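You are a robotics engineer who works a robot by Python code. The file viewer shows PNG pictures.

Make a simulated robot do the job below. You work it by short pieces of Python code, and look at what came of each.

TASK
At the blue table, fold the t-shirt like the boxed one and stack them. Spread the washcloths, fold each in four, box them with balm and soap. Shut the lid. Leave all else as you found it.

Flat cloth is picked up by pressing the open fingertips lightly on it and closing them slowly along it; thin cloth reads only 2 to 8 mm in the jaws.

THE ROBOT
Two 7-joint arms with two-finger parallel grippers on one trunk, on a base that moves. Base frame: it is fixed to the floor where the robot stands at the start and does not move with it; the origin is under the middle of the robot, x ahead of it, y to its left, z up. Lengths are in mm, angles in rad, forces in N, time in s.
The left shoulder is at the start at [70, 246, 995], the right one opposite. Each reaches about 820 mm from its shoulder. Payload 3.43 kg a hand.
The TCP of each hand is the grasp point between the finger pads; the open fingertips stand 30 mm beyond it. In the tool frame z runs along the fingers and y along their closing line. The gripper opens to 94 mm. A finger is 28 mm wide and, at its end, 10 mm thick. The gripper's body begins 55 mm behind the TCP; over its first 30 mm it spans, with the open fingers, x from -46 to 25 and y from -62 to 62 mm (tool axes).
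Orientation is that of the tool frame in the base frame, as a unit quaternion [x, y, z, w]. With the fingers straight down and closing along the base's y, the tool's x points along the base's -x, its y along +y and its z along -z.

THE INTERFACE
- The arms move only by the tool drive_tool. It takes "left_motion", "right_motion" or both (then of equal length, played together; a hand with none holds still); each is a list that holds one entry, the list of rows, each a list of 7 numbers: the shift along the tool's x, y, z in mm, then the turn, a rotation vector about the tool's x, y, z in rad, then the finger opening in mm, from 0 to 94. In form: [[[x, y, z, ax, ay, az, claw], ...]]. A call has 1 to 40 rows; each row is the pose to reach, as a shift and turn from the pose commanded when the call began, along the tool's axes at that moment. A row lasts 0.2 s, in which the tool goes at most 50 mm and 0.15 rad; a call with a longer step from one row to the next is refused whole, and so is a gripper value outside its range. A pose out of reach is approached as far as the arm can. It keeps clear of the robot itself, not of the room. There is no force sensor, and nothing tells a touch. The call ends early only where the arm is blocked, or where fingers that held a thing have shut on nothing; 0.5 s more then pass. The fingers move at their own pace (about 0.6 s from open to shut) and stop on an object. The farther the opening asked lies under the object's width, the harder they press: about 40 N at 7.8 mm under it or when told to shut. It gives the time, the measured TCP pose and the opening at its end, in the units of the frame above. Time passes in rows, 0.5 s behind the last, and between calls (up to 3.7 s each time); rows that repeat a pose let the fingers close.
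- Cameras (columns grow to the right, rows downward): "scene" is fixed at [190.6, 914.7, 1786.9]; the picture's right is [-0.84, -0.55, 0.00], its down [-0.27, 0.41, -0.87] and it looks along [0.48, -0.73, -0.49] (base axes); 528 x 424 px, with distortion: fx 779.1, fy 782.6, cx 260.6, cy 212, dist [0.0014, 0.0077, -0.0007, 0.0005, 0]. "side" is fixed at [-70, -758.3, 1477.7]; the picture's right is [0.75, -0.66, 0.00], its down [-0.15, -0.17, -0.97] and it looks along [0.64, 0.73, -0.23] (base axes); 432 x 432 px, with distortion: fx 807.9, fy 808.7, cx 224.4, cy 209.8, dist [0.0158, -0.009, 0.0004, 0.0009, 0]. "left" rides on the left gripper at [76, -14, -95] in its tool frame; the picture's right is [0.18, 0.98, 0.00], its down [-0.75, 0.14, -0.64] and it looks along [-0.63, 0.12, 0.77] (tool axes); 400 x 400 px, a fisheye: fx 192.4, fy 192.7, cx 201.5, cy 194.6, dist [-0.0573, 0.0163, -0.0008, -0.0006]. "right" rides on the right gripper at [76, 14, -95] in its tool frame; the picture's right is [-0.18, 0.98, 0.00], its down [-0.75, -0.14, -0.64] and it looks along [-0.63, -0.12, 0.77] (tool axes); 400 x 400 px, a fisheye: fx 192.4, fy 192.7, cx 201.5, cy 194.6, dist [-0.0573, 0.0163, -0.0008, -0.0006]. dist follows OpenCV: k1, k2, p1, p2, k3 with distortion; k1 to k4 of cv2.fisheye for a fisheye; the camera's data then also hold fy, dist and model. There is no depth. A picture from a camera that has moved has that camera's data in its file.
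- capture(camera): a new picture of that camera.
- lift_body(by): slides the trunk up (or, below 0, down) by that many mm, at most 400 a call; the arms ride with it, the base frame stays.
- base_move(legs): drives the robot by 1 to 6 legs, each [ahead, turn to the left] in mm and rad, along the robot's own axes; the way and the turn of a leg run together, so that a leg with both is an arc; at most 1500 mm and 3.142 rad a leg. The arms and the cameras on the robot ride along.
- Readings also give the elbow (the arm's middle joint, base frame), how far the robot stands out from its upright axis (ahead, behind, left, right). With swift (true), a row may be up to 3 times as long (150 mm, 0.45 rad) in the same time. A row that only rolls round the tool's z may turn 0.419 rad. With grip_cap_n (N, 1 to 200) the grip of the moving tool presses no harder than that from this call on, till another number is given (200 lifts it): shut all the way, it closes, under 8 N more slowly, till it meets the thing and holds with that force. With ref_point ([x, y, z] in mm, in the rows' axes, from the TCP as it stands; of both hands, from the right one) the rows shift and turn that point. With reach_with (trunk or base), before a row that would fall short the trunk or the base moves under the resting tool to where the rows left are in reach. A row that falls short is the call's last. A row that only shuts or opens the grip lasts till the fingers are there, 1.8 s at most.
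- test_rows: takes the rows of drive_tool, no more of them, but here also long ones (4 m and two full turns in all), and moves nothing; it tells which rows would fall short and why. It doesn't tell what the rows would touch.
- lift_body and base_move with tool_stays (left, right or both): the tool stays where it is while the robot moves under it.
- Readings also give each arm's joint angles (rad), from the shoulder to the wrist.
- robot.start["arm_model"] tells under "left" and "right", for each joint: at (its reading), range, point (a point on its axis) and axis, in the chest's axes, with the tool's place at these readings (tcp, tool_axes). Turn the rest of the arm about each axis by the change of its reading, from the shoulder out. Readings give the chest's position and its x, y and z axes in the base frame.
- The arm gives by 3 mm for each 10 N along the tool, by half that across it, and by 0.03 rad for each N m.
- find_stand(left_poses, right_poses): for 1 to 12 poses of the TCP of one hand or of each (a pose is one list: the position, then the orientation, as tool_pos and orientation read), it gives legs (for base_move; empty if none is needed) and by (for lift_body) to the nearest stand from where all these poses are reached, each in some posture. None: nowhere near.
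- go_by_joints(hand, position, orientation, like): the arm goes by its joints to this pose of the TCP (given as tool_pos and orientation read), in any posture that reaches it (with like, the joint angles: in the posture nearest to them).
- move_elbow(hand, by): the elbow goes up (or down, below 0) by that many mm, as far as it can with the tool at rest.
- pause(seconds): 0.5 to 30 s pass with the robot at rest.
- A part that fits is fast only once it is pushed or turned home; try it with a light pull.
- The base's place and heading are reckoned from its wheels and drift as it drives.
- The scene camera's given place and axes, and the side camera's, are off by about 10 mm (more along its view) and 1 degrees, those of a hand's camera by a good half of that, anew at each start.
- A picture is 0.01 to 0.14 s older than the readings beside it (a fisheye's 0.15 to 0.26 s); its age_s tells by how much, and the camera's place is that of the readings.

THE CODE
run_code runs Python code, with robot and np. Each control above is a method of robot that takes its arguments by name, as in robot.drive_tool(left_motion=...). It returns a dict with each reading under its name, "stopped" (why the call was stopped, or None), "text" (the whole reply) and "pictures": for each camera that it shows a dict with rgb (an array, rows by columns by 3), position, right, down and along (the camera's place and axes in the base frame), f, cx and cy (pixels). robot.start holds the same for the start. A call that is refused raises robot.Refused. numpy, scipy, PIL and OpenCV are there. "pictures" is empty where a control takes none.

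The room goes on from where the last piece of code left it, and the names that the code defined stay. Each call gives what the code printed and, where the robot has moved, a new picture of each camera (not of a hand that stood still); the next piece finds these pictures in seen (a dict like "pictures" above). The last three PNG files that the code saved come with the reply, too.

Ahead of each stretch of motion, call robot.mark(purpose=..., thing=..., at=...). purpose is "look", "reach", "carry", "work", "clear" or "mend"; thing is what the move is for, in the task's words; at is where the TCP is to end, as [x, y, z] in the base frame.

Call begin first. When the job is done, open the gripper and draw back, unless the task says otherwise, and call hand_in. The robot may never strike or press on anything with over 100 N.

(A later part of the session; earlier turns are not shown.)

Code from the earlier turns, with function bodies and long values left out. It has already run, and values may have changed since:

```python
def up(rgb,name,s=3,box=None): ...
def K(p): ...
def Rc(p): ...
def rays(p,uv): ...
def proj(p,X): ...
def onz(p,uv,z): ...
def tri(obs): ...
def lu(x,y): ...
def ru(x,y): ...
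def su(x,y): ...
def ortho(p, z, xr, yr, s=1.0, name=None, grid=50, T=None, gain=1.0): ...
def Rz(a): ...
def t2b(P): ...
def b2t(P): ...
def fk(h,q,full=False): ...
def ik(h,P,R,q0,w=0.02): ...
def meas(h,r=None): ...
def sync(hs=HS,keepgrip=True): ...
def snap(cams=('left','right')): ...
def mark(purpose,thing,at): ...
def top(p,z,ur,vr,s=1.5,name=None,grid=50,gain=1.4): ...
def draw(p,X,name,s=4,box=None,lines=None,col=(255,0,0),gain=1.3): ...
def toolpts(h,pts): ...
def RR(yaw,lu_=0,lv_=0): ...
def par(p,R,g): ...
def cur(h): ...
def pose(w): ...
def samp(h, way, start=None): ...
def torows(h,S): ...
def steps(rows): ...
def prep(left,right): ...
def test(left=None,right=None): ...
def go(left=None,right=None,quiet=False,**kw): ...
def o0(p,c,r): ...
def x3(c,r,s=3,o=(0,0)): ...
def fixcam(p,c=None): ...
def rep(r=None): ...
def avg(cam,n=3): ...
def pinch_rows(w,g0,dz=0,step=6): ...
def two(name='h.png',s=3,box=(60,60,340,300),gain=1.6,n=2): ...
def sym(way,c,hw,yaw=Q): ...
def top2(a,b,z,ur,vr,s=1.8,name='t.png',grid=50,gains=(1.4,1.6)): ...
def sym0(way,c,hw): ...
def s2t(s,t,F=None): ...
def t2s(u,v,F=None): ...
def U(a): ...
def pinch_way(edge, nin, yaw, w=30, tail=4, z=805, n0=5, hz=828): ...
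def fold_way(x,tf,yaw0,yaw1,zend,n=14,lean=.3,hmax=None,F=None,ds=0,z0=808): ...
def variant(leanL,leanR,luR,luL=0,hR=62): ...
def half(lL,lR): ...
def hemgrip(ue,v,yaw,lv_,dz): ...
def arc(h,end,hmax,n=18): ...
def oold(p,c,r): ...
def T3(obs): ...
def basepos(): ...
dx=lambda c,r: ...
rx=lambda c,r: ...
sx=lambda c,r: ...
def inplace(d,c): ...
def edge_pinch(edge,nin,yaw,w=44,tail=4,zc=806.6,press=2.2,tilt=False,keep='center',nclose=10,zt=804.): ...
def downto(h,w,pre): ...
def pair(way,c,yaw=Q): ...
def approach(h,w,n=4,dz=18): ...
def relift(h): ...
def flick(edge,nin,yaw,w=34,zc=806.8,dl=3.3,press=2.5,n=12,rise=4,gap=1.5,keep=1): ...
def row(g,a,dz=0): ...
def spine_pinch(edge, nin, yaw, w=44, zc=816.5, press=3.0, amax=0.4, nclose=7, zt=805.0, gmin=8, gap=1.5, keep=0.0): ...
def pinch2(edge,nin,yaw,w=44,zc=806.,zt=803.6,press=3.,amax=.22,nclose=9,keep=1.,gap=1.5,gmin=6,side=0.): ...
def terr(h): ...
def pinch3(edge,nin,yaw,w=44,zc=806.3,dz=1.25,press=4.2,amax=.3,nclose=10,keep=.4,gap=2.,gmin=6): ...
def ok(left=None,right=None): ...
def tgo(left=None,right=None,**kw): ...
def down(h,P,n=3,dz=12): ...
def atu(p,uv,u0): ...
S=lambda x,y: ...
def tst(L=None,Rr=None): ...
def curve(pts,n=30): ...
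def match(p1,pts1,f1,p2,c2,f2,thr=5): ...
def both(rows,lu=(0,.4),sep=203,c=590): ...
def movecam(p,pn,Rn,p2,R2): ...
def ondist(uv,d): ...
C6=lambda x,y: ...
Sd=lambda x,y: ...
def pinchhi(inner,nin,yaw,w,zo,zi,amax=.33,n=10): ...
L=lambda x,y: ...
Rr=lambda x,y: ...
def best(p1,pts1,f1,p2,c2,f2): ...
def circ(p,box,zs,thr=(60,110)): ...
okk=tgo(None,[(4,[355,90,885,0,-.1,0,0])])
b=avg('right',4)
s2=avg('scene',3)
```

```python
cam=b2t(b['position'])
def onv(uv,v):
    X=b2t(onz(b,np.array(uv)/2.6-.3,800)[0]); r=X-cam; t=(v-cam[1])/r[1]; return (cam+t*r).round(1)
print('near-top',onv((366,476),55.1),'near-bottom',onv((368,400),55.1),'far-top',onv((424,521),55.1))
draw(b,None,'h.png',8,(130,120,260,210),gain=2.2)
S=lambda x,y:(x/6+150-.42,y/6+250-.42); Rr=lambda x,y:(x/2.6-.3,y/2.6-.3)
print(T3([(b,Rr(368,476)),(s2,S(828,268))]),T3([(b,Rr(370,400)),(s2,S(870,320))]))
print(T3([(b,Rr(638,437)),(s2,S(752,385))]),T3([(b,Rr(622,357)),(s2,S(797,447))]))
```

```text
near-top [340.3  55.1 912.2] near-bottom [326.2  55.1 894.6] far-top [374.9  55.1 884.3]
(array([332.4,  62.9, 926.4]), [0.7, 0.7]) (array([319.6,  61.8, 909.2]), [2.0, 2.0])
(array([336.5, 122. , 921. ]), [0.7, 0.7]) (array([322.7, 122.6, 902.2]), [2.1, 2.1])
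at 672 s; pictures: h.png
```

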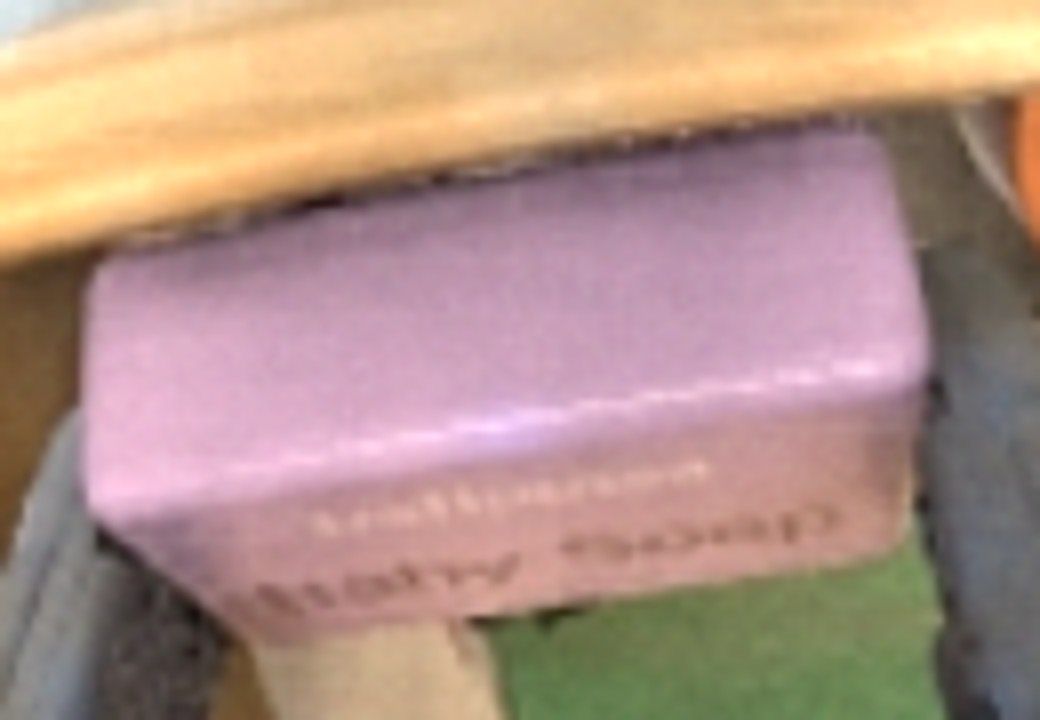

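```python
print(cur('right'), cur('left'))
```

```text
[355.   90.  885.   -0.   -0.1   0.    0. ] [255.  705.  922.   -0.3   0.    0.   32. ]
at 672 s; pictures: none, as the robot has not moved
```

```python
ps=avg('scene',4); pd=avg('side',4); pr=avg('right',4)
c=proj(ps,t2b([355,130,870]))[0]; print(c)
draw(ps,None,'a.png',6,(int(c[0]-70),int(c[1]-70),int(c[0]+70),int(c[1]+70)))
c=proj(pd,t2b([355,130,870]))[0]; print(c)
draw(pd,None,'b.png',2.2)
draw(pr,None,'c.png',2.4)
```

```text
[263.6 335.9]
[358.6 430.1]
at 672 s; pictures: a.png, b.png, c.png
```

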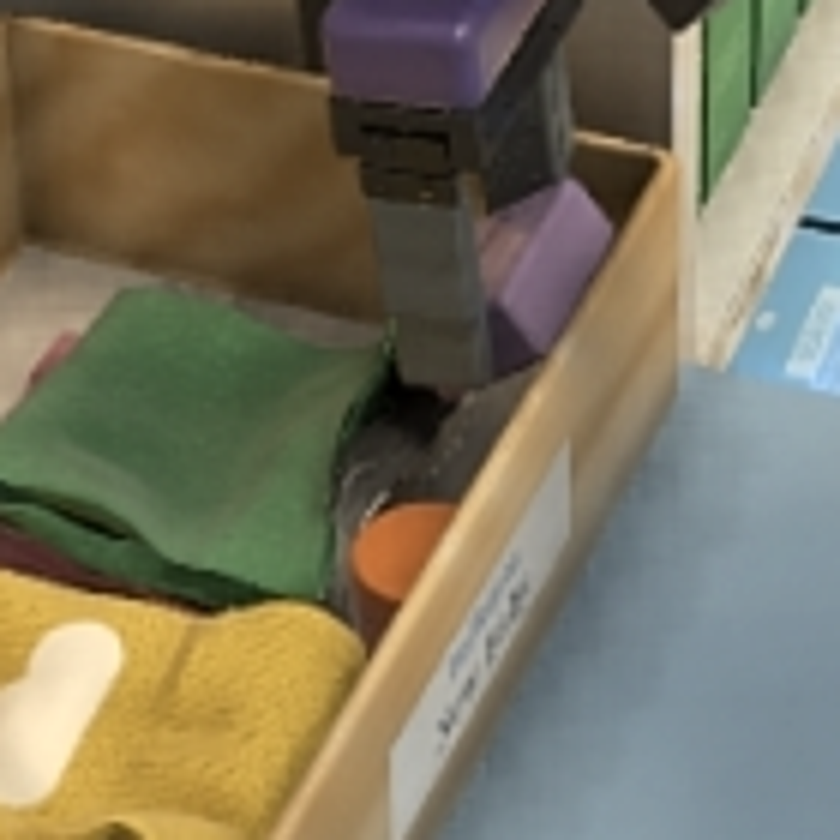

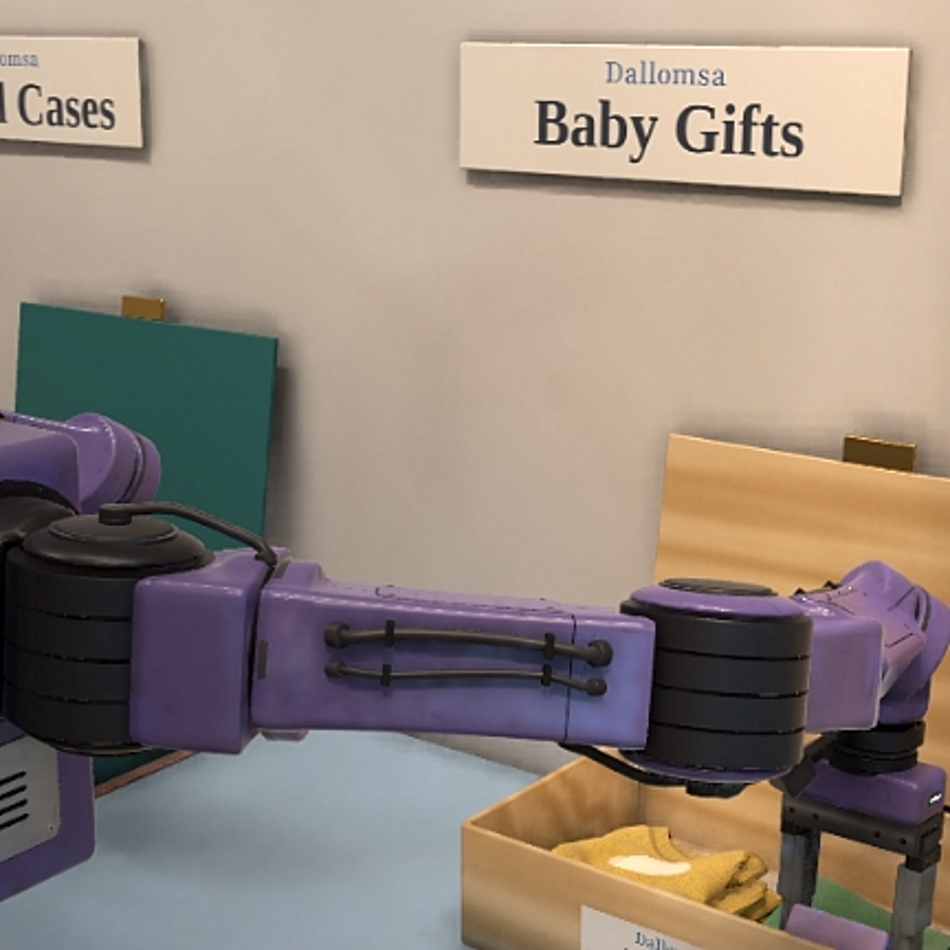

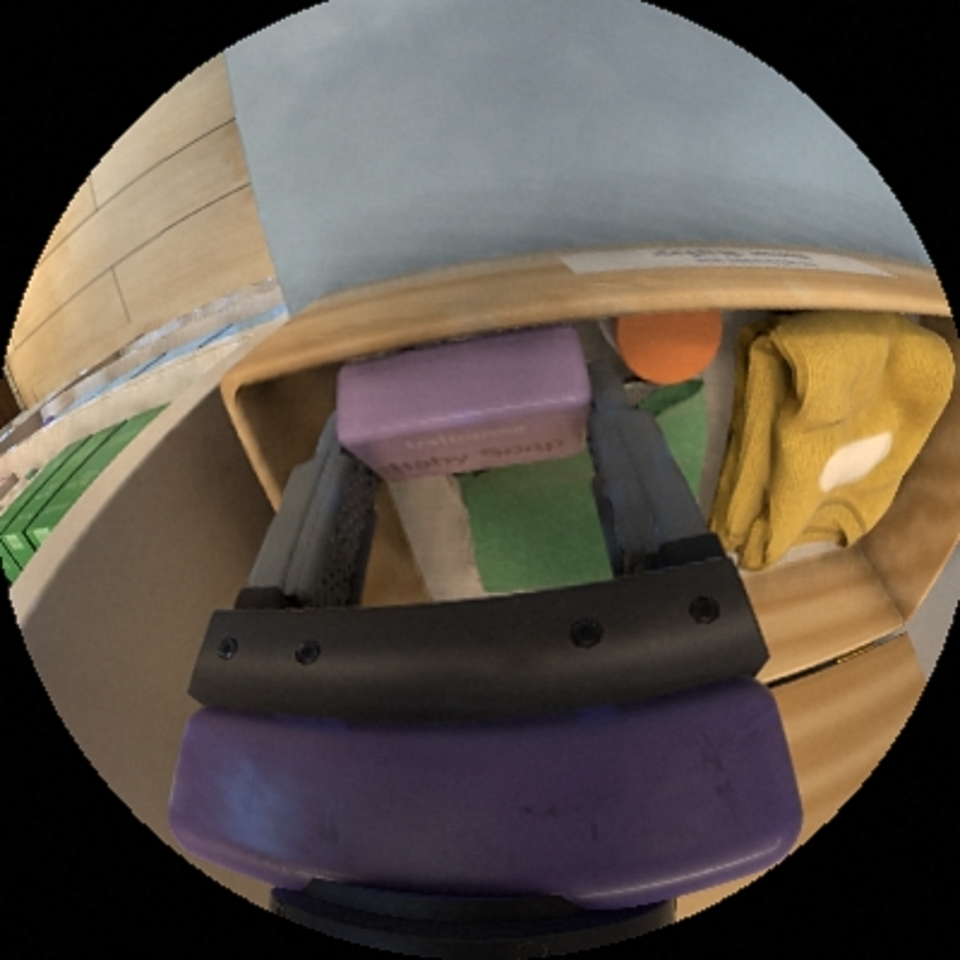

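```python
mark('carry','soap',[350,90,845])
r=tgo(right=[(3,[357,90,850,0,-.1,0,0]),(2,[362,90,829,0,-.1,0,0])])
rep()
r=tgo(right=[(2,[361,90,825.5,0,-.1,0,0]),(2,[355,90,823,0,-.1,0,0]),(2,[350,90,819.5,0,-.1,0,0])],grip_cap_n=4)
rep()
ps=avg('scene',4); pr=avg('right',4)
c=[263.6,335.9]
draw(ps,None,'a.png',6,(int(c[0]-70),int(c[1]-70),int(c[0]+70),int(c[1]+70)),gain=1.8)
draw(pr,None,'c.png',2.4,gain=1.8)
```

```text
t 673.9 stopped None base [203.7, 203.0, 0.232] chest z 1196.4
  left tip [255.2 704.6 922.8] err [ 0.2 -0.4  0.8] rerr 0.003 g 30.3 q [1.66, 0.91, 1.3, 2.0, -1.12, -1.64, 1.26]
  right tip [361.8  89.5 829.1] err [-0.2 -0.4  0.1] rerr 0.006 g 69.8 q [1.38, 0.97, 1.39, 1.17, -1.05, -1.58, 0.67]
t 673.9 stopped None base [203.7, 203.0, 0.232] chest z 1196.4
  left tip [255.2 704.6 922.8] err [ 0.2 -0.4  0.8] rerr 0.003 g 30.3 q [1.66, 0.91, 1.3, 2.0, -1.12, -1.64, 1.26]
  right tip [361.8  89.5 829.1] err [-0.2 -0.4  0.1] rerr 0.006 g 69.8 q [1.38, 0.97, 1.39, 1.17, -1.05, -1.58, 0.67]
t 675.4 stopped None base [203.8, 203.0, 0.232] chest z 1196.6
  left tip [255.5 705.2 922.3] err [0.5 0.1 0.3] rerr 0.003 g 30.3 q [1.66, 0.91, 1.3, 2.0, -1.12, -1.63, 1.26]
  right tip [353.   90.4 824. ] err [2.8 0.4 4.5] rerr 0.008 g 70.0 q [1.35, 1.01, 1.43, 1.22, -1.09, -1.56, 0.69]
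t 675.4 stopped None base [203.8, 203.0, 0.232] chest z 1196.6
  left tip [255.5 705.2 922.3] err [0.5 0.1 0.3] rerr 0.003 g 30.3 q [1.66, 0.91, 1.3, 2.0, -1.12, -1.63, 1.26]
  right tip [353.   90.4 824. ] err [2.8 0.4 4.5] rerr 0.008 g 70.0 q [1.35, 1.01, 1.43, 1.22, -1.09, -1.56, 0.69]
at 675 s; pictures: scene, right, side, a.png, c.png
```

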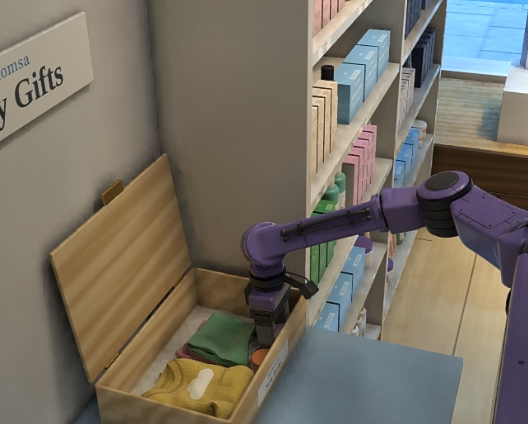

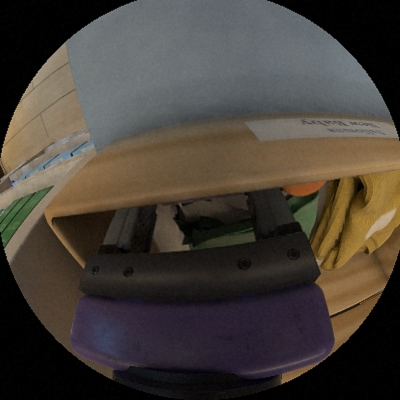

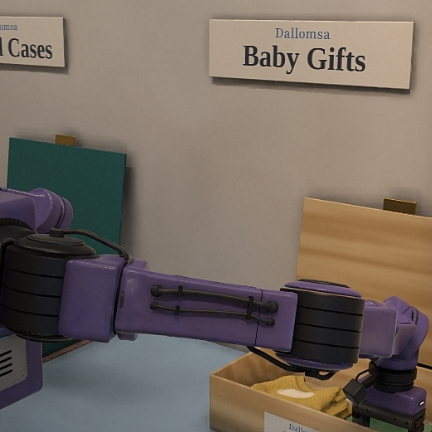

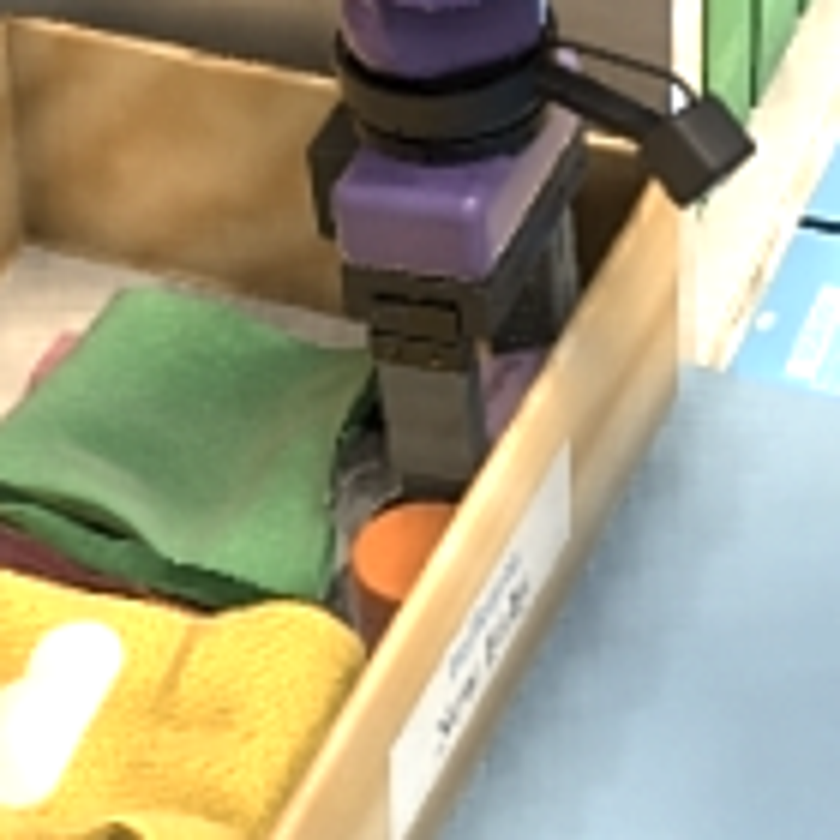

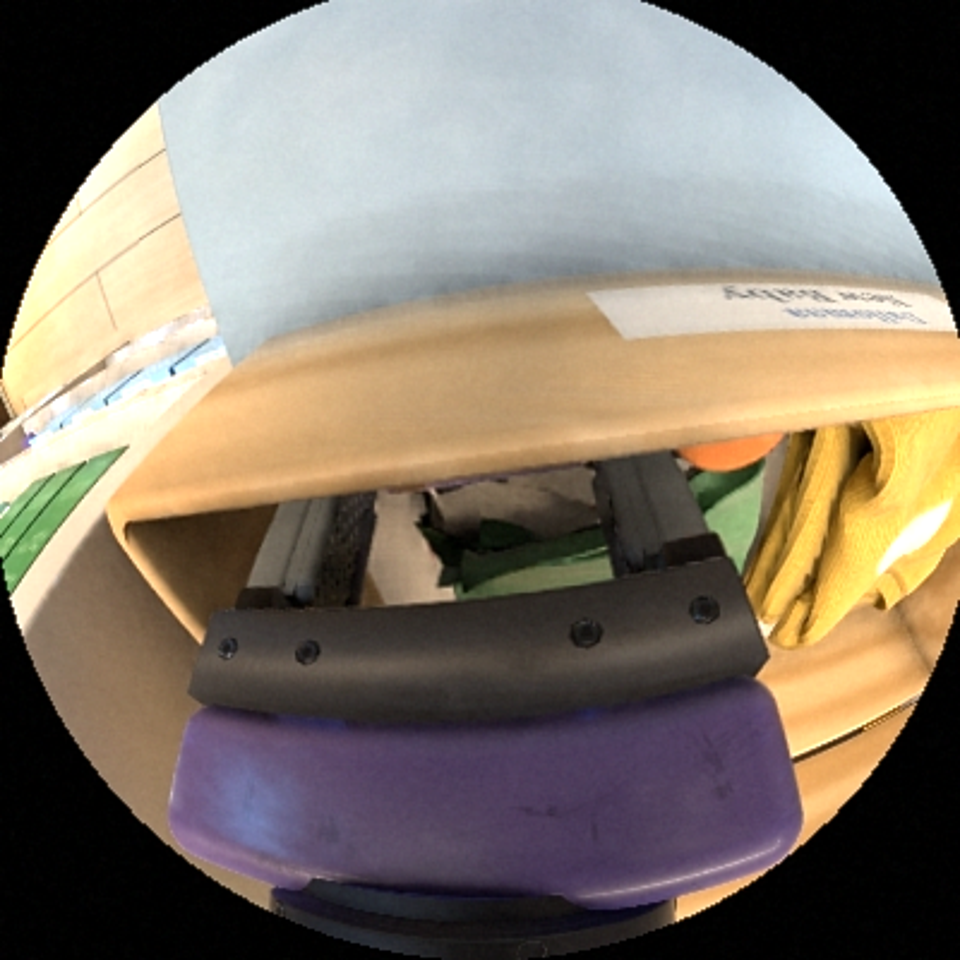

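```python
mark('clear','soap',[352,90,950])
r=tgo(right=[(2,[352,90,823,0,-.1,0,79]),(2,[352,90,823,0,-.1,0,79]),(2,[353,90,870,0,-.1,0,79]),(3,[353,92,955,0,-.1,0,79])],grip_cap_n=200)
rep()
ps=avg('scene',4); pr=avg('right',4)
c=[263.6,335.9]
draw(ps,None,'a.png',6,(int(c[0]-70),int(c[1]-70),int(c[0]+70),int(c[1]+70)),gain=1.8)
draw(pr,None,'c.png',2.4,gain=1.8)
```

```text
t 677.7 stopped None base [203.7, 203.0, 0.232] chest z 1194.8
  left tip [255.3 704.5 922.7] err [ 0.3 -0.6  0.7] rerr 0.003 g 30.3 q [1.66, 0.91, 1.3, 2.0, -1.11, -1.64, 1.26]
  right tip [353.2  91.7 955.3] err [ 0.2 -0.1  0.3] rerr 0.009 g 79.0 q [1.62, 1.09, 1.42, 1.36, -0.88, -1.92, 0.89]
t 677.7 stopped None base [203.7, 203.0, 0.232] chest z 1194.8
  left tip [255.3 704.5 922.7] err [ 0.3 -0.6  0.7] rerr 0.003 g 30.3 q [1.66, 0.91, 1.3, 2.0, -1.11, -1.64, 1.26]
  right tip [353.2  91.7 955.3] err [ 0.2 -0.1  0.3] rerr 0.009 g 79.0 q [1.62, 1.09, 1.42, 1.36, -0.88, -1.92, 0.89]
at 678 s; pictures: scene, right, side, a.png, c.png
```

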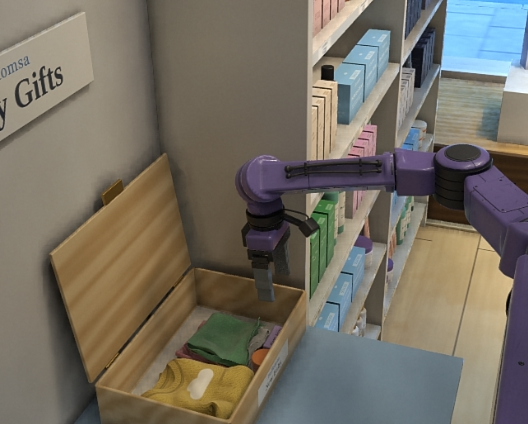

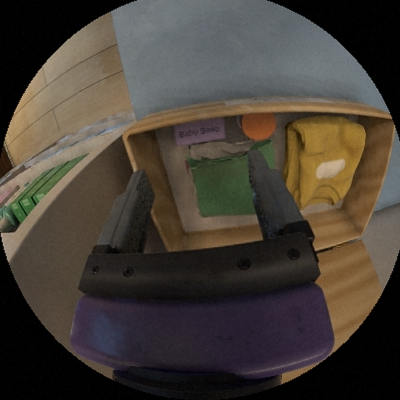

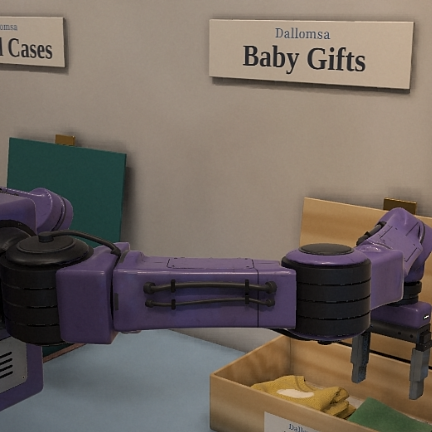

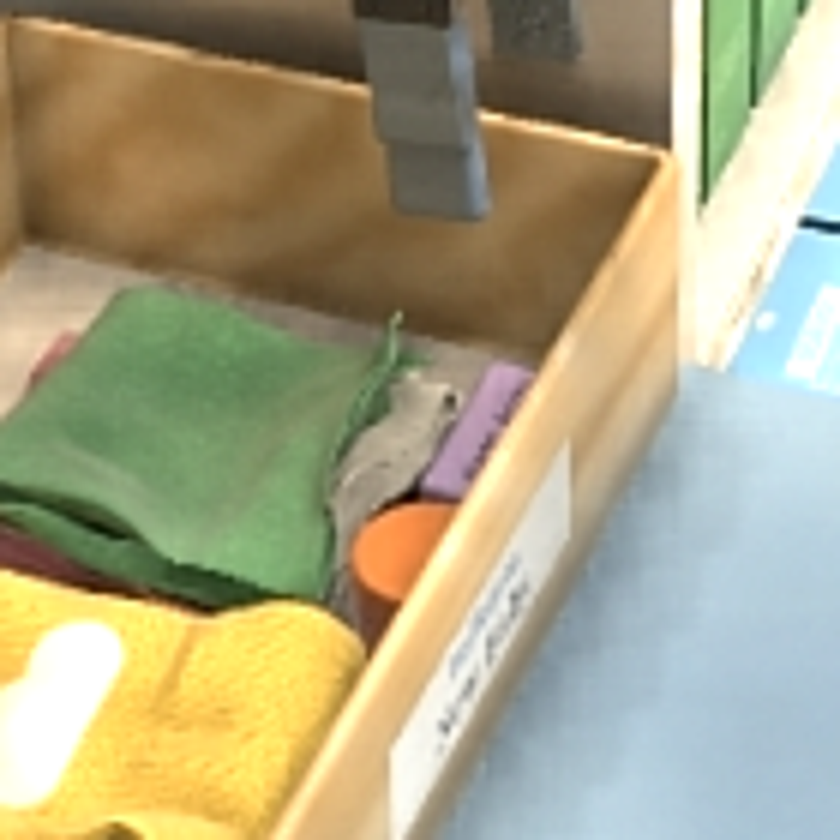

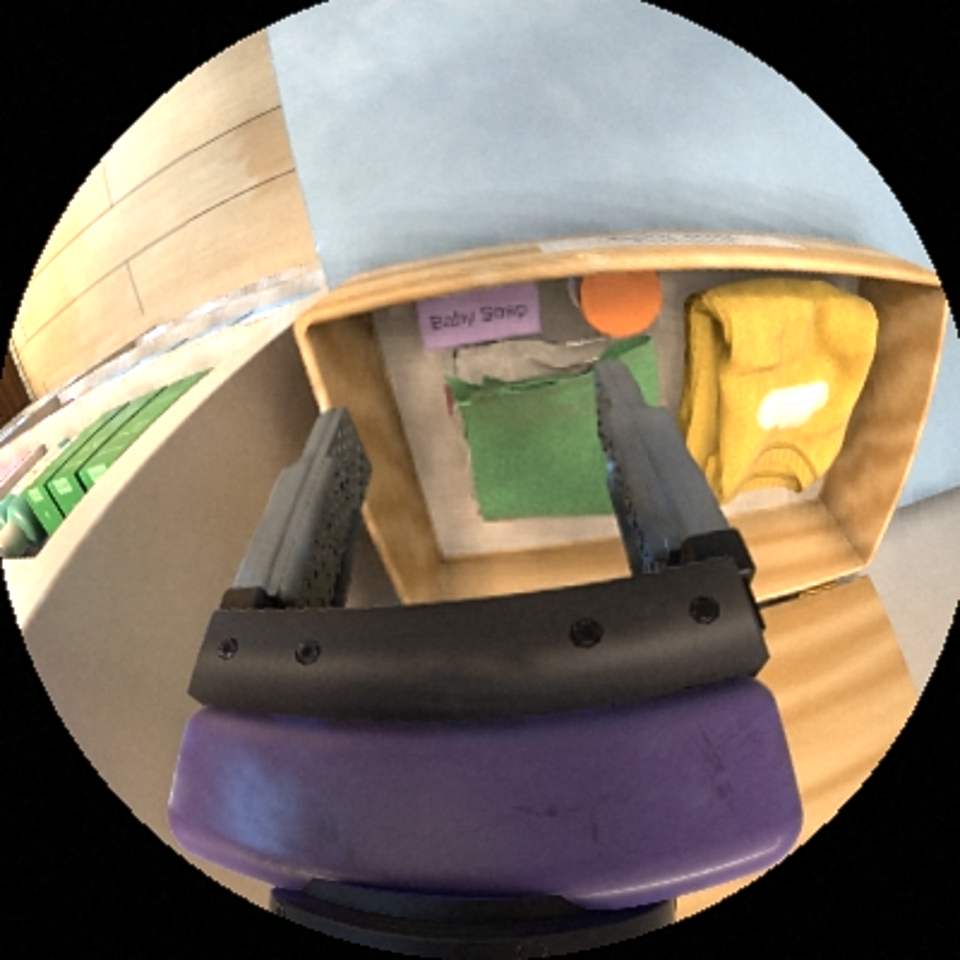

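```python
ps=avg('scene',6); pd=avg('side',6); pr=avg('right',4)
draw(ps,None,'a.png',4,(30,140,230,400),gain=1.5)
draw(pd,None,'b.png',4,(200,180,432,432),gain=1.5)
draw(pr,None,'c.png',4,(110,80,400,330),gain=1.8)
```

```text
at 678 s; pictures: a.png, b.png, c.png
```

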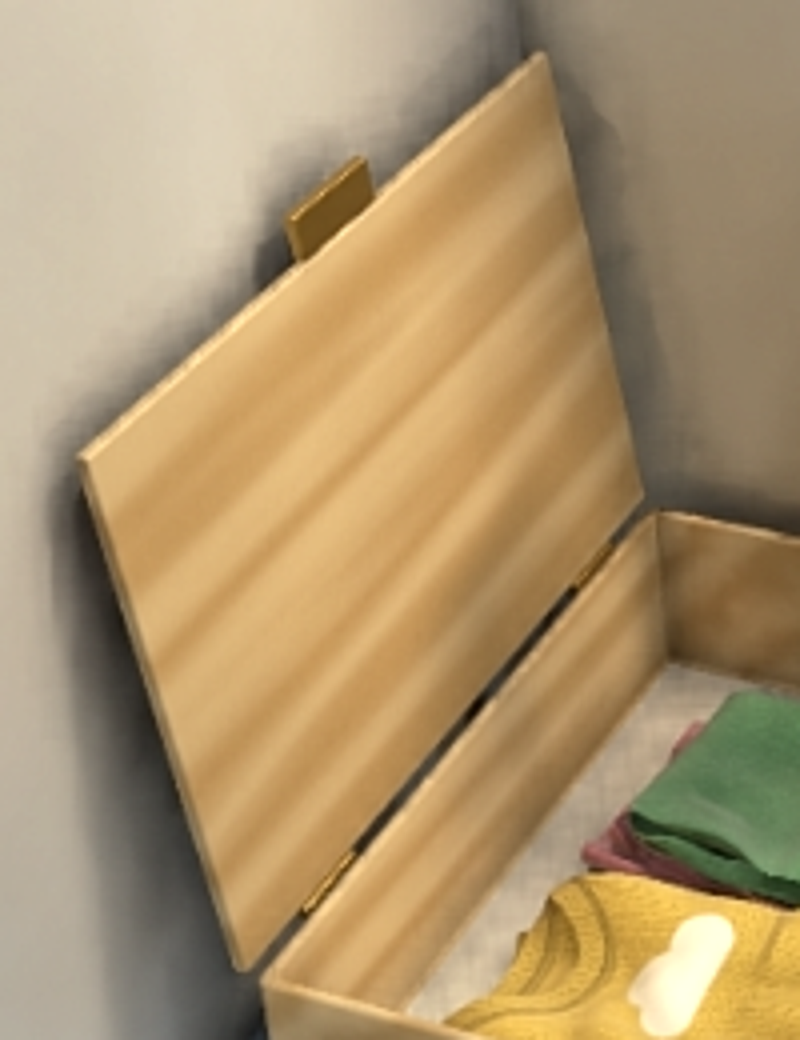

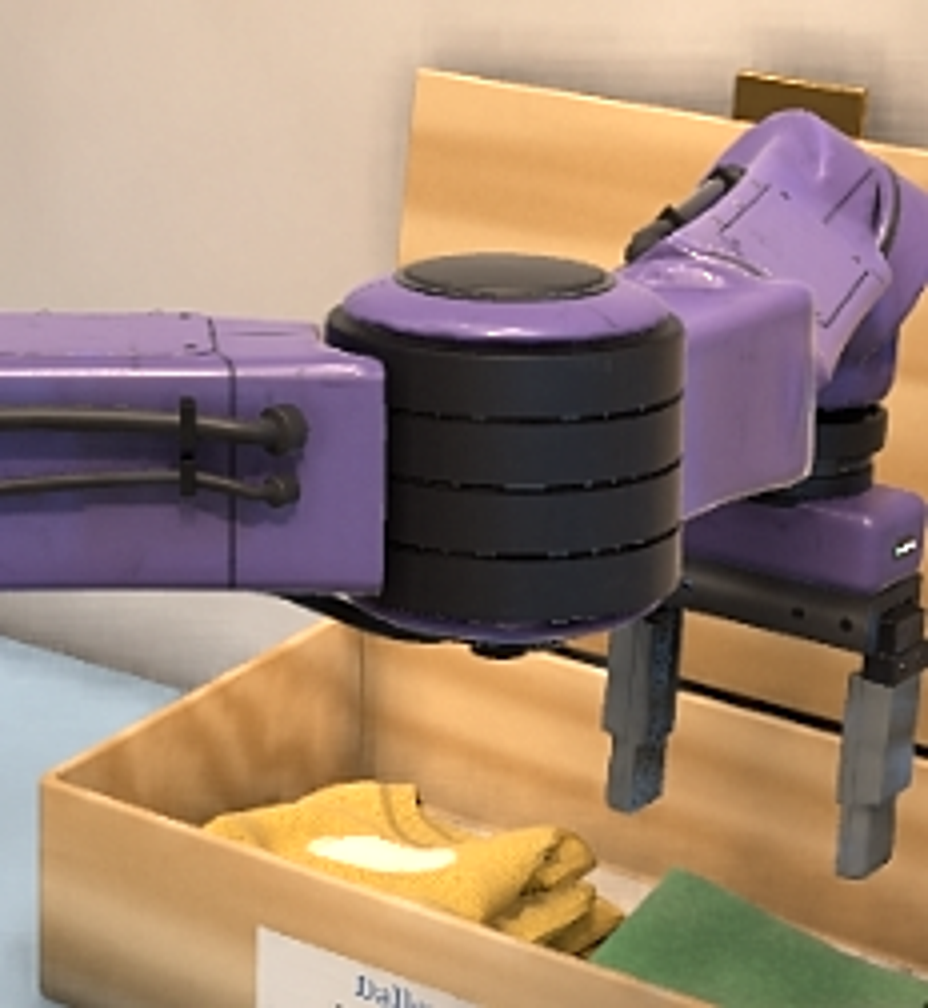

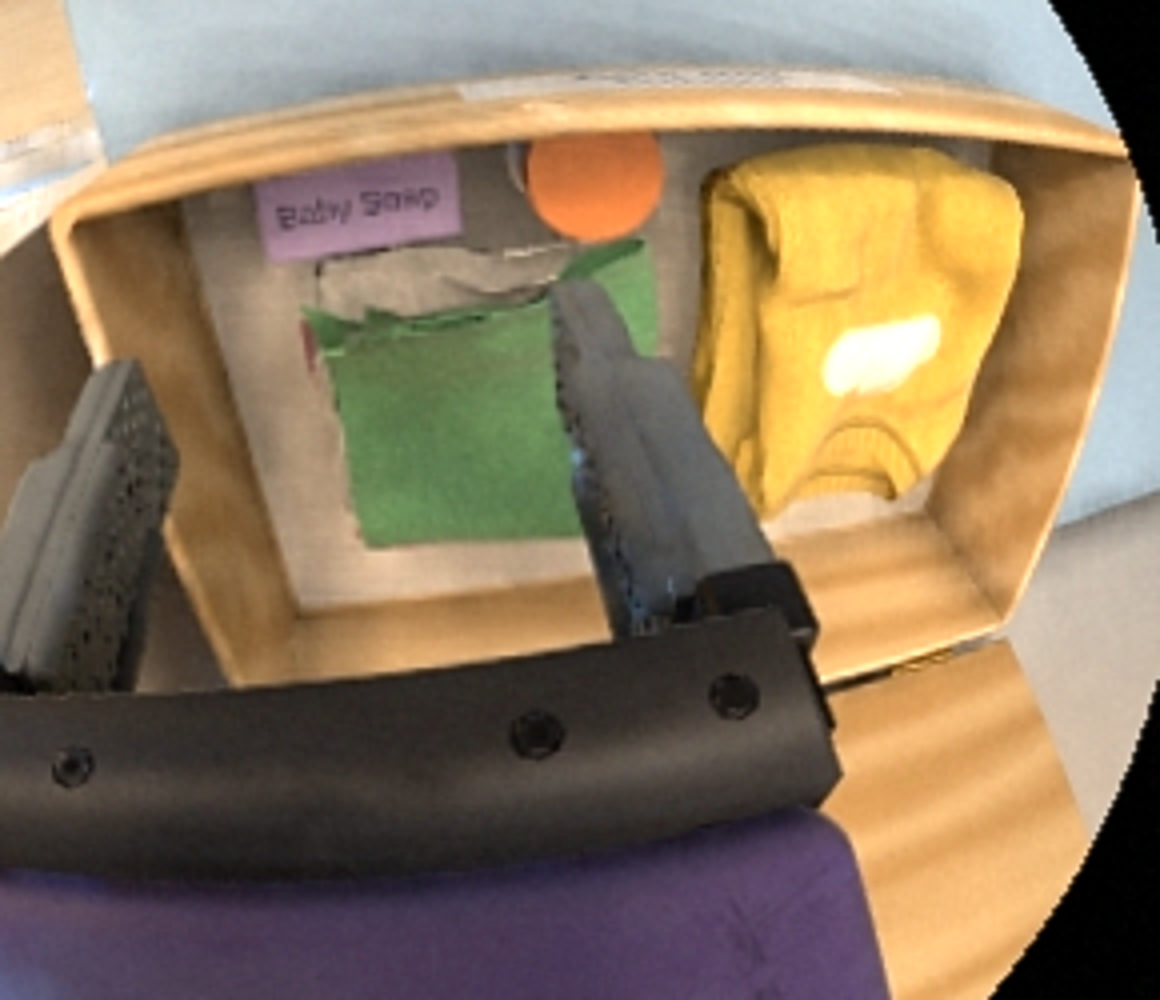

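```python
S=lambda x,y:[(x+.5)/4-.5+30,(y+.5)/4-.5+140]
D=lambda x,y:[(x+.5)/4-.5+200,(y+.5)/4-.5+180]
H=lambda x,y:[(x+.5)/4-.5+110,(y+.5)/4-.5+80]
print('lid TL front',T3([(ps,S(89,461)),(pd,D(418,70))]))
print('tab TL',T3([(ps,S(291,220)),(pd,D(738,73))]))
print('tab TR',T3([(ps,S(364,158)),(pd,D(865,91))]))
print('tab BL',T3([(ps,S(305,260)),(pd,D(734,119))]))
print('lid BL',T3([(ps,S(246,970)),(pr,H(1006,641))]))
print('rim BL',T3([(ps,S(264,980)),(pr,H(1007,622))]))
print('rim FL side onz',b2t(onz(pd,[D(43,777)],904)[0]))
for n,q in [('rimBL',S(264,980)),('rimBR',S(657,512)),('hingeL',S(330,882)),('hingeR',S(595,566)),('lidBR',S(643,497)),('lidBL',S(246,970))]:
    print(n,[b2t(onz(ps,[q],z)[0]).round(1) for z in (904,910)])
for n,q in [('rimBL',H(1007,622)),('lidBL',H(1006,641)),('hingeL',H(925,662)),('rimFR',H(52,212))]:
    print(n,[b2t(onz(pr,[q],z)[0]).round(1) for z in (904,910)])
top(pr,850,(300,580),(0,400),2.6,'a.png',grid=50,gain=1.8)
top(ps,850,(300,580),(0,400),2.6,'b.png',grid=50,gain=1.6)
```

```text
lid TL front (array([ 606.6,  385. , 1148.4]), [3.9, 3.9])
tab TL (array([ 610.5,  224.9, 1169.3]), [1.8, 1.8])
tab TR (array([ 609.1,  165.6, 1170. ]), [1.4, 1.4])
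tab BL (array([ 606.4,  223.8, 1150. ]), [1.4, 1.4])
lid BL (array([567.5, 385.9, 906.8]), [3.2, 3.2])
rim BL (array([559.2, 385.3, 902.2]), [2.2, 2.2])
rim FL side onz [320.9 385.4 904. ]
rimBL [array([555.5, 388.8, 904. ]), array([551.4, 394.4, 910. ])]
rimBR [array([551.4,  13.6, 904. ]), array([547.3,  21.7, 910. ])]
hingeL [array([561.3, 325.1, 904. ]), array([557.2, 331.1, 910. ])]
hingeR [array([559.7,  68.6, 904. ]), array([555.6,  76.3, 910. ])]
lidBR [array([564.1,   3.5, 904. ]), array([559.9,  11.7, 910. ])]
lidBL [array([565.7, 386.2, 904. ]), array([561.5, 391.8, 910. ])]
rimBL [array([560.2, 384.3, 904. ]), array([551.2, 375.3, 910. ])]
lidBL [array([577.7, 392.9, 904. ]), array([568.1, 383.6, 910. ])]
hingeL [array([570.1, 328.7, 904. ]), array([560.7, 321.5, 910. ])]
rimFR [array([316.,  18., 904.]), array([315.,  21., 910.])]
at 678 s; pictures: a.png, b.png
```

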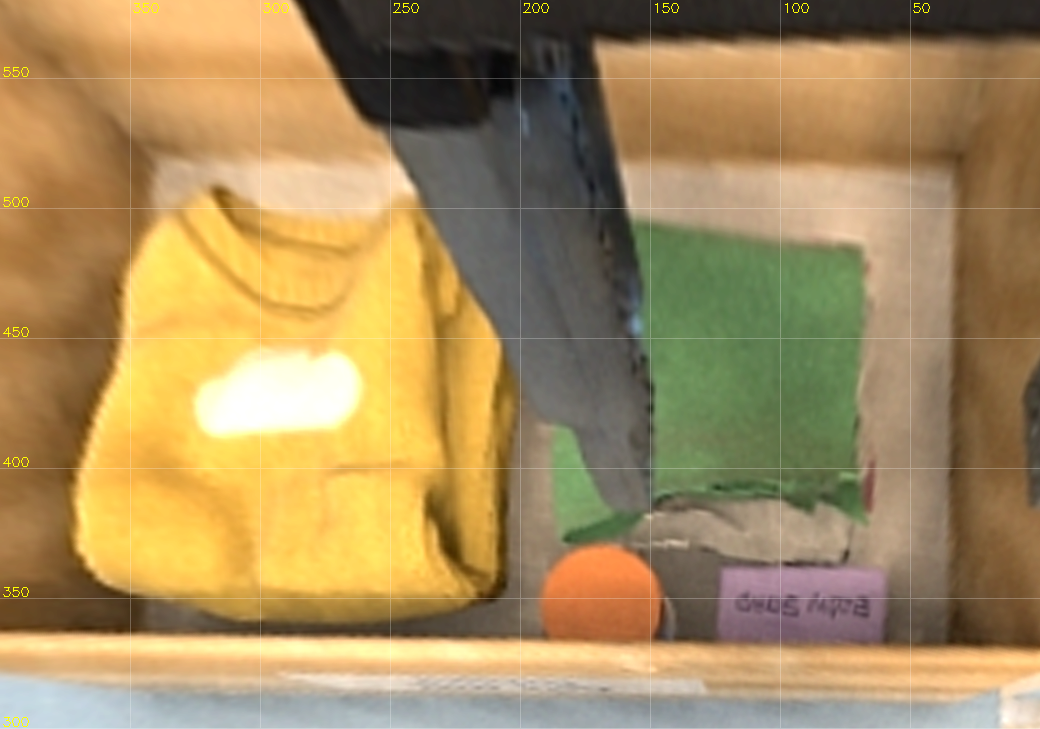

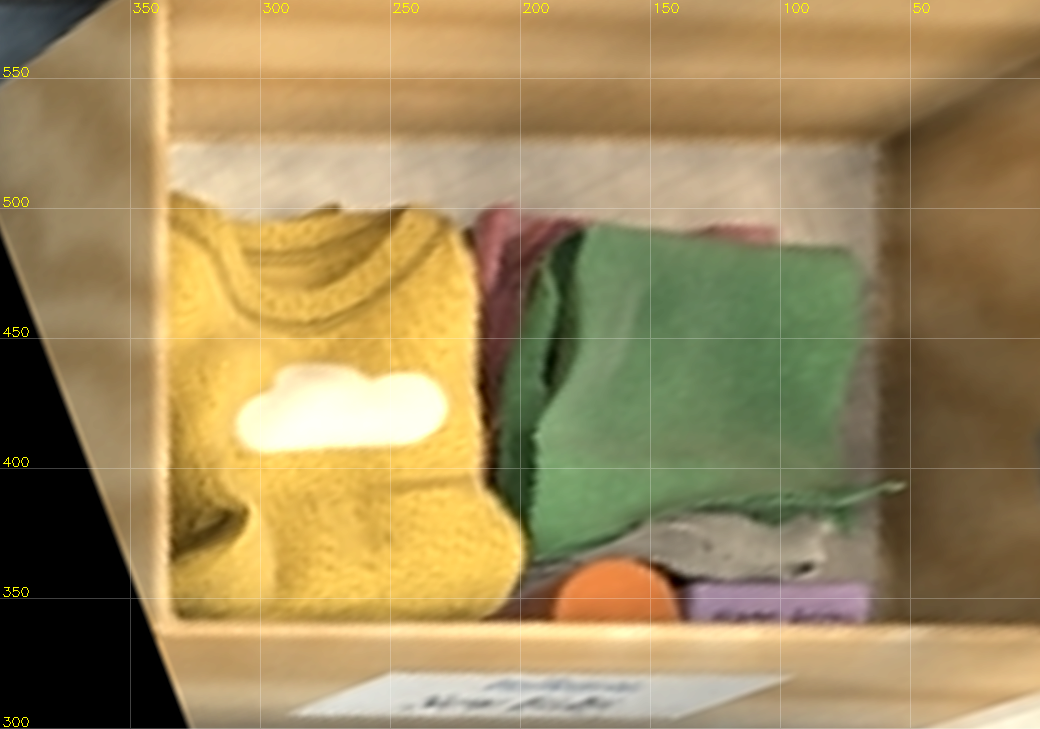

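```python
draw(ps,None,'a.png',2.2,None,gain=1.4)
draw(pd,None,'b.png',2.4,None,gain=1.4)
pl=avg('left',4)
draw(pl,None,'c.png',2.4,None,gain=1.6)
print('table back edge (right cam)',[b2t(onz(pr,[q],805)[0]).round(1) for q in (H(1062,527),H(1155,495))])
print('table back edge (side cam)',[b2t(onz(pd,[q],805)[0]).round(1) for q in (D(3,638),D(180,690))])
```

```text
table back edge (right cam) [array([617.1, 552.3, 805. ]), array([618.7, 697.1, 805. ])]
table back edge (side cam) [array([616. , 637.4, 805. ]), array([615.6, 521.3, 805. ])]
at 678 s; pictures: a.png, b.png, c.png
```

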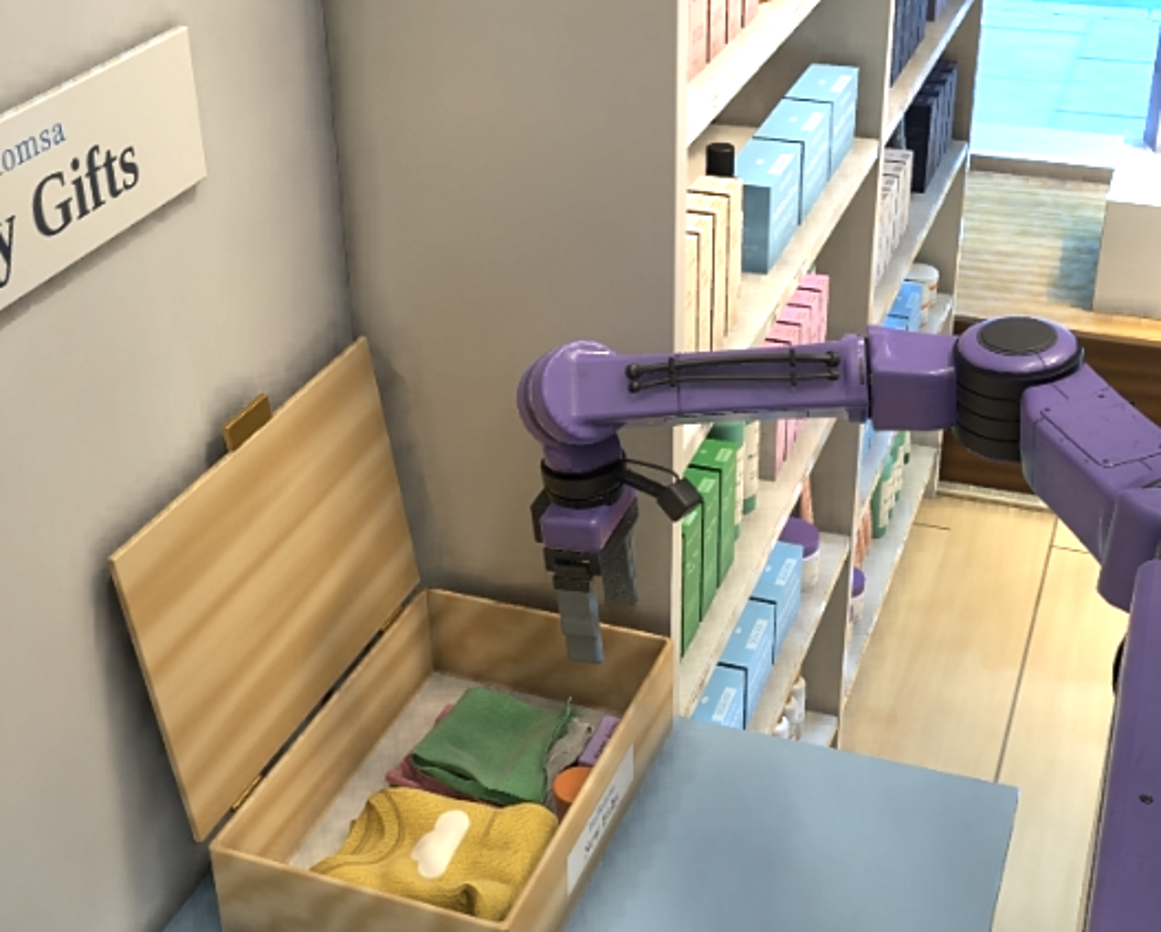

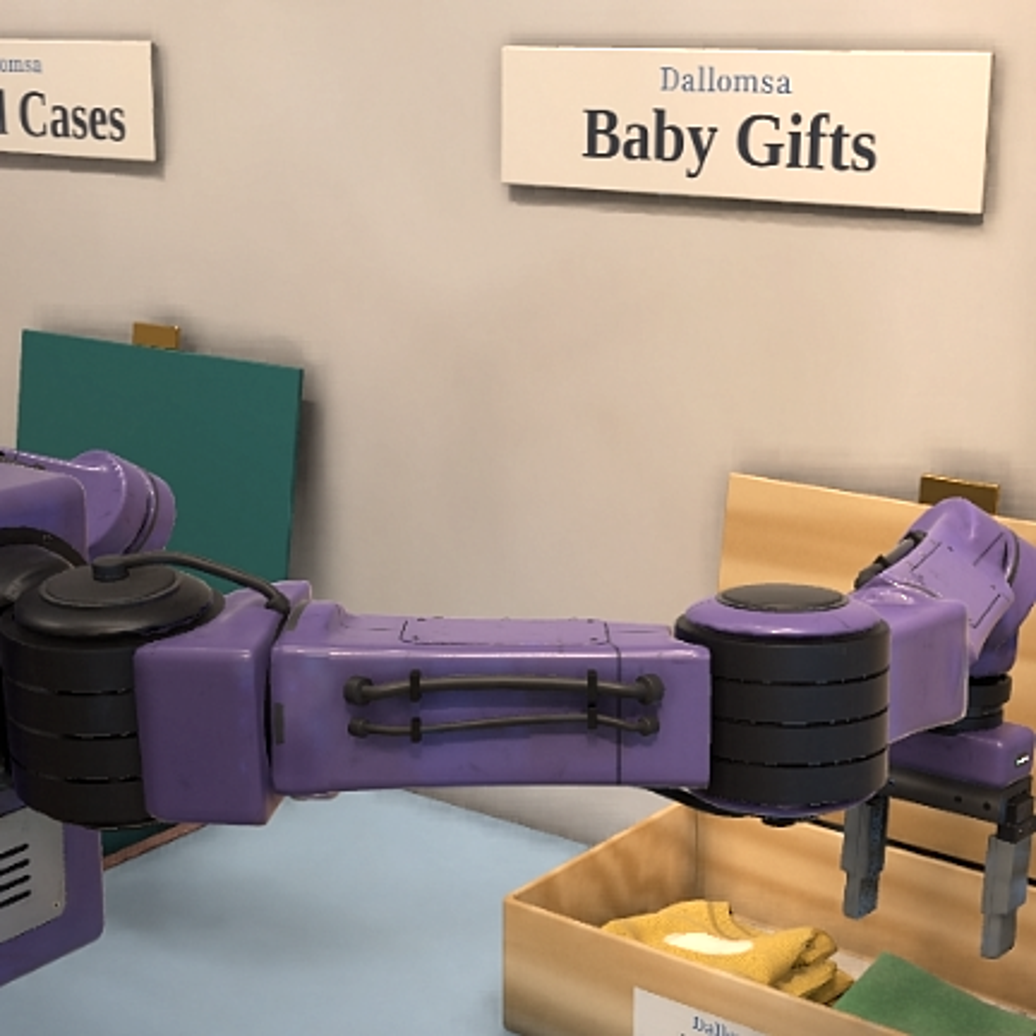

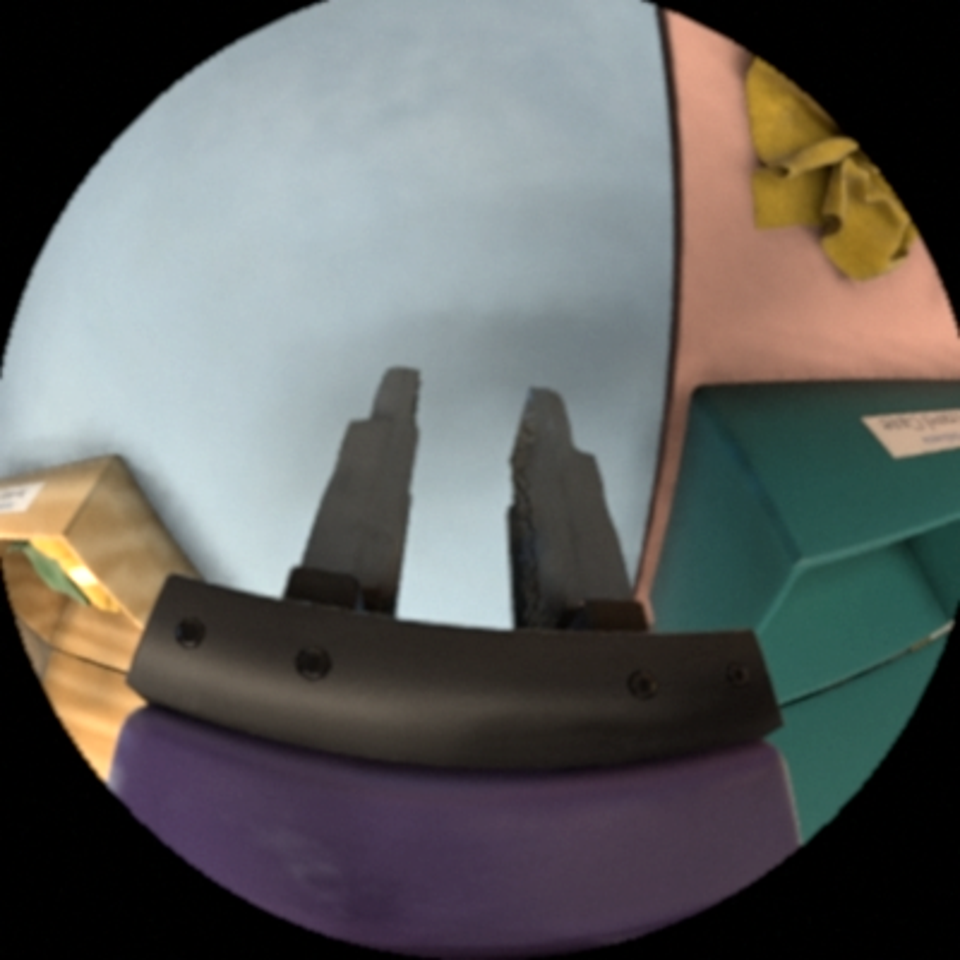

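```python
S2=lambda x,y:[(x+.5)/2.2-.5,(y+.5)/2.2-.5]
D2=lambda x,y:[(x+.5)/2.4-.5,(y+.5)/2.4-.5]
print('sign TR',T3([(ps,S2(187,27)),(pd,D2(993,52))]))
print('sign BR',T3([(ps,S2(206,176)),(pd,D2(982,213))]))
# corner line wall/shelf panel at v=-10
def onplane(p,uv,ax,val):
    o=b2t(np.array(p['position'],float)); d=b2t(np.array(p['position'],float)+rays(p,[uv])[0])-o
    return o+d*(val-o[ax])/d[ax]
for q in [S2(323,5),S2(340,200),S2(352,320)]:
    print([onplane(ps,q,1,v).round(1) for v in (-10,-20)])
print(b2t(np.array(ps['position'])),b2t(np.array(pd['position'])))
```

```text
sign TR (array([ 625.1,  194.3, 1467.8]), [2.3, 2.3])
sign BR (array([ 622.8,  194.9, 1359.2]), [1.5, 1.5])
[array([ 630.3,  -10. , 1431.1]), array([ 635.8,  -20. , 1428.2])]
[array([ 627.3,  -10. , 1266.6]), array([ 632.8,  -20. , 1262.4])]
[array([ 623.8,  -10. , 1155.8]), array([ 629.3,  -20. , 1150.6])]
[ -49.9 1212.7 1786.9] [-662.5 -365.8 1477.7]
at 678 s; pictures: none, as the robot has not moved
```

```python
def lidway(hinge,Rp,th0,th1,n,v0,v1,ph0,ph1,dep=1.0,wo=2.0,g=0,ease=True):
    # pivot point P on the tab (radius Rp); dep = how far P lies behind my 'tip' point along the fingers
    s=np.linspace(0,1,n+1)[1:]
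    if ease: s=0.5*s+0.5*(0.5-0.5*np.cos(np.pi*s))
    W=[]
    for t in s:
        th=th0+(th1-th0)*t; ph=ph0+(ph1-ph0)*t
        P=np.array([hinge[0]-Rp*np.cos(th),hinge[1]+Rp*np.sin(th)])
        d=np.array([np.sin(ph),-np.cos(ph)]); w=np.array([np.cos(ph),np.sin(ph)])
        T=P+dep*d-wo*w
        f=(np.cos(th)-np.cos(th0))/(1-np.cos(th0))
        W.append([T[0],v0+(v1-v0)*f,T[1],0,ph,0,g])
    return np.array(W)
Wt=lidway((561,905),262,np.radians(100),0.01,12,199,201,.75,.95)
pre=[[430,140,1080,0,.25,0,85],[565,199,1206,0,.75,0,85],[608,199,1161,0,.75,0,85]]
tst(None,pre+Wt.tolist()+[[240,200,950,0,.9,0,80]])
print(Wt.round(2))
```

```text
right hand would fall short: row 16 (row 16: joint 4 at its end (1 is at the shoulder); short by 25.0 mm and 0.017 rad; the last pose is in reach with the trunk moved by 50.0 mm; with reach_with the robot looks for a place from which the rows are in reach)
--
[[ 583.1  199.2 1163.9    0.     0.8    0.     0. ]
 [ 552.9  199.3 1164.8    0.     0.8    0.     0. ]
 [ 516.1  199.6 1161.1    0.     0.8    0.     0. ]
 [ 475.   199.8 1150.6    0.     0.8    0.     0. ]
 [ 432.8  200.1 1131.7    0.     0.8    0.     0. ]
 [ 393.   200.4 1104.4    0.     0.8    0.     0. ]
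 [ 358.9  200.6 1070.2    0.     0.9    0.     0. ]
 [ 332.6  200.8 1032.1    0.     0.9    0.     0. ]
 [ 314.8  200.9  993.6    0.     0.9    0.     0. ]
 [ 304.5  201.   958.1    0.     0.9    0.     0. ]
 [ 299.9  201.   928.2    0.     0.9    0.     0. ]
 [ 298.7  201.   905.4    0.     0.9    0.     0. ]]
at 678 s; pictures: scene, side
```

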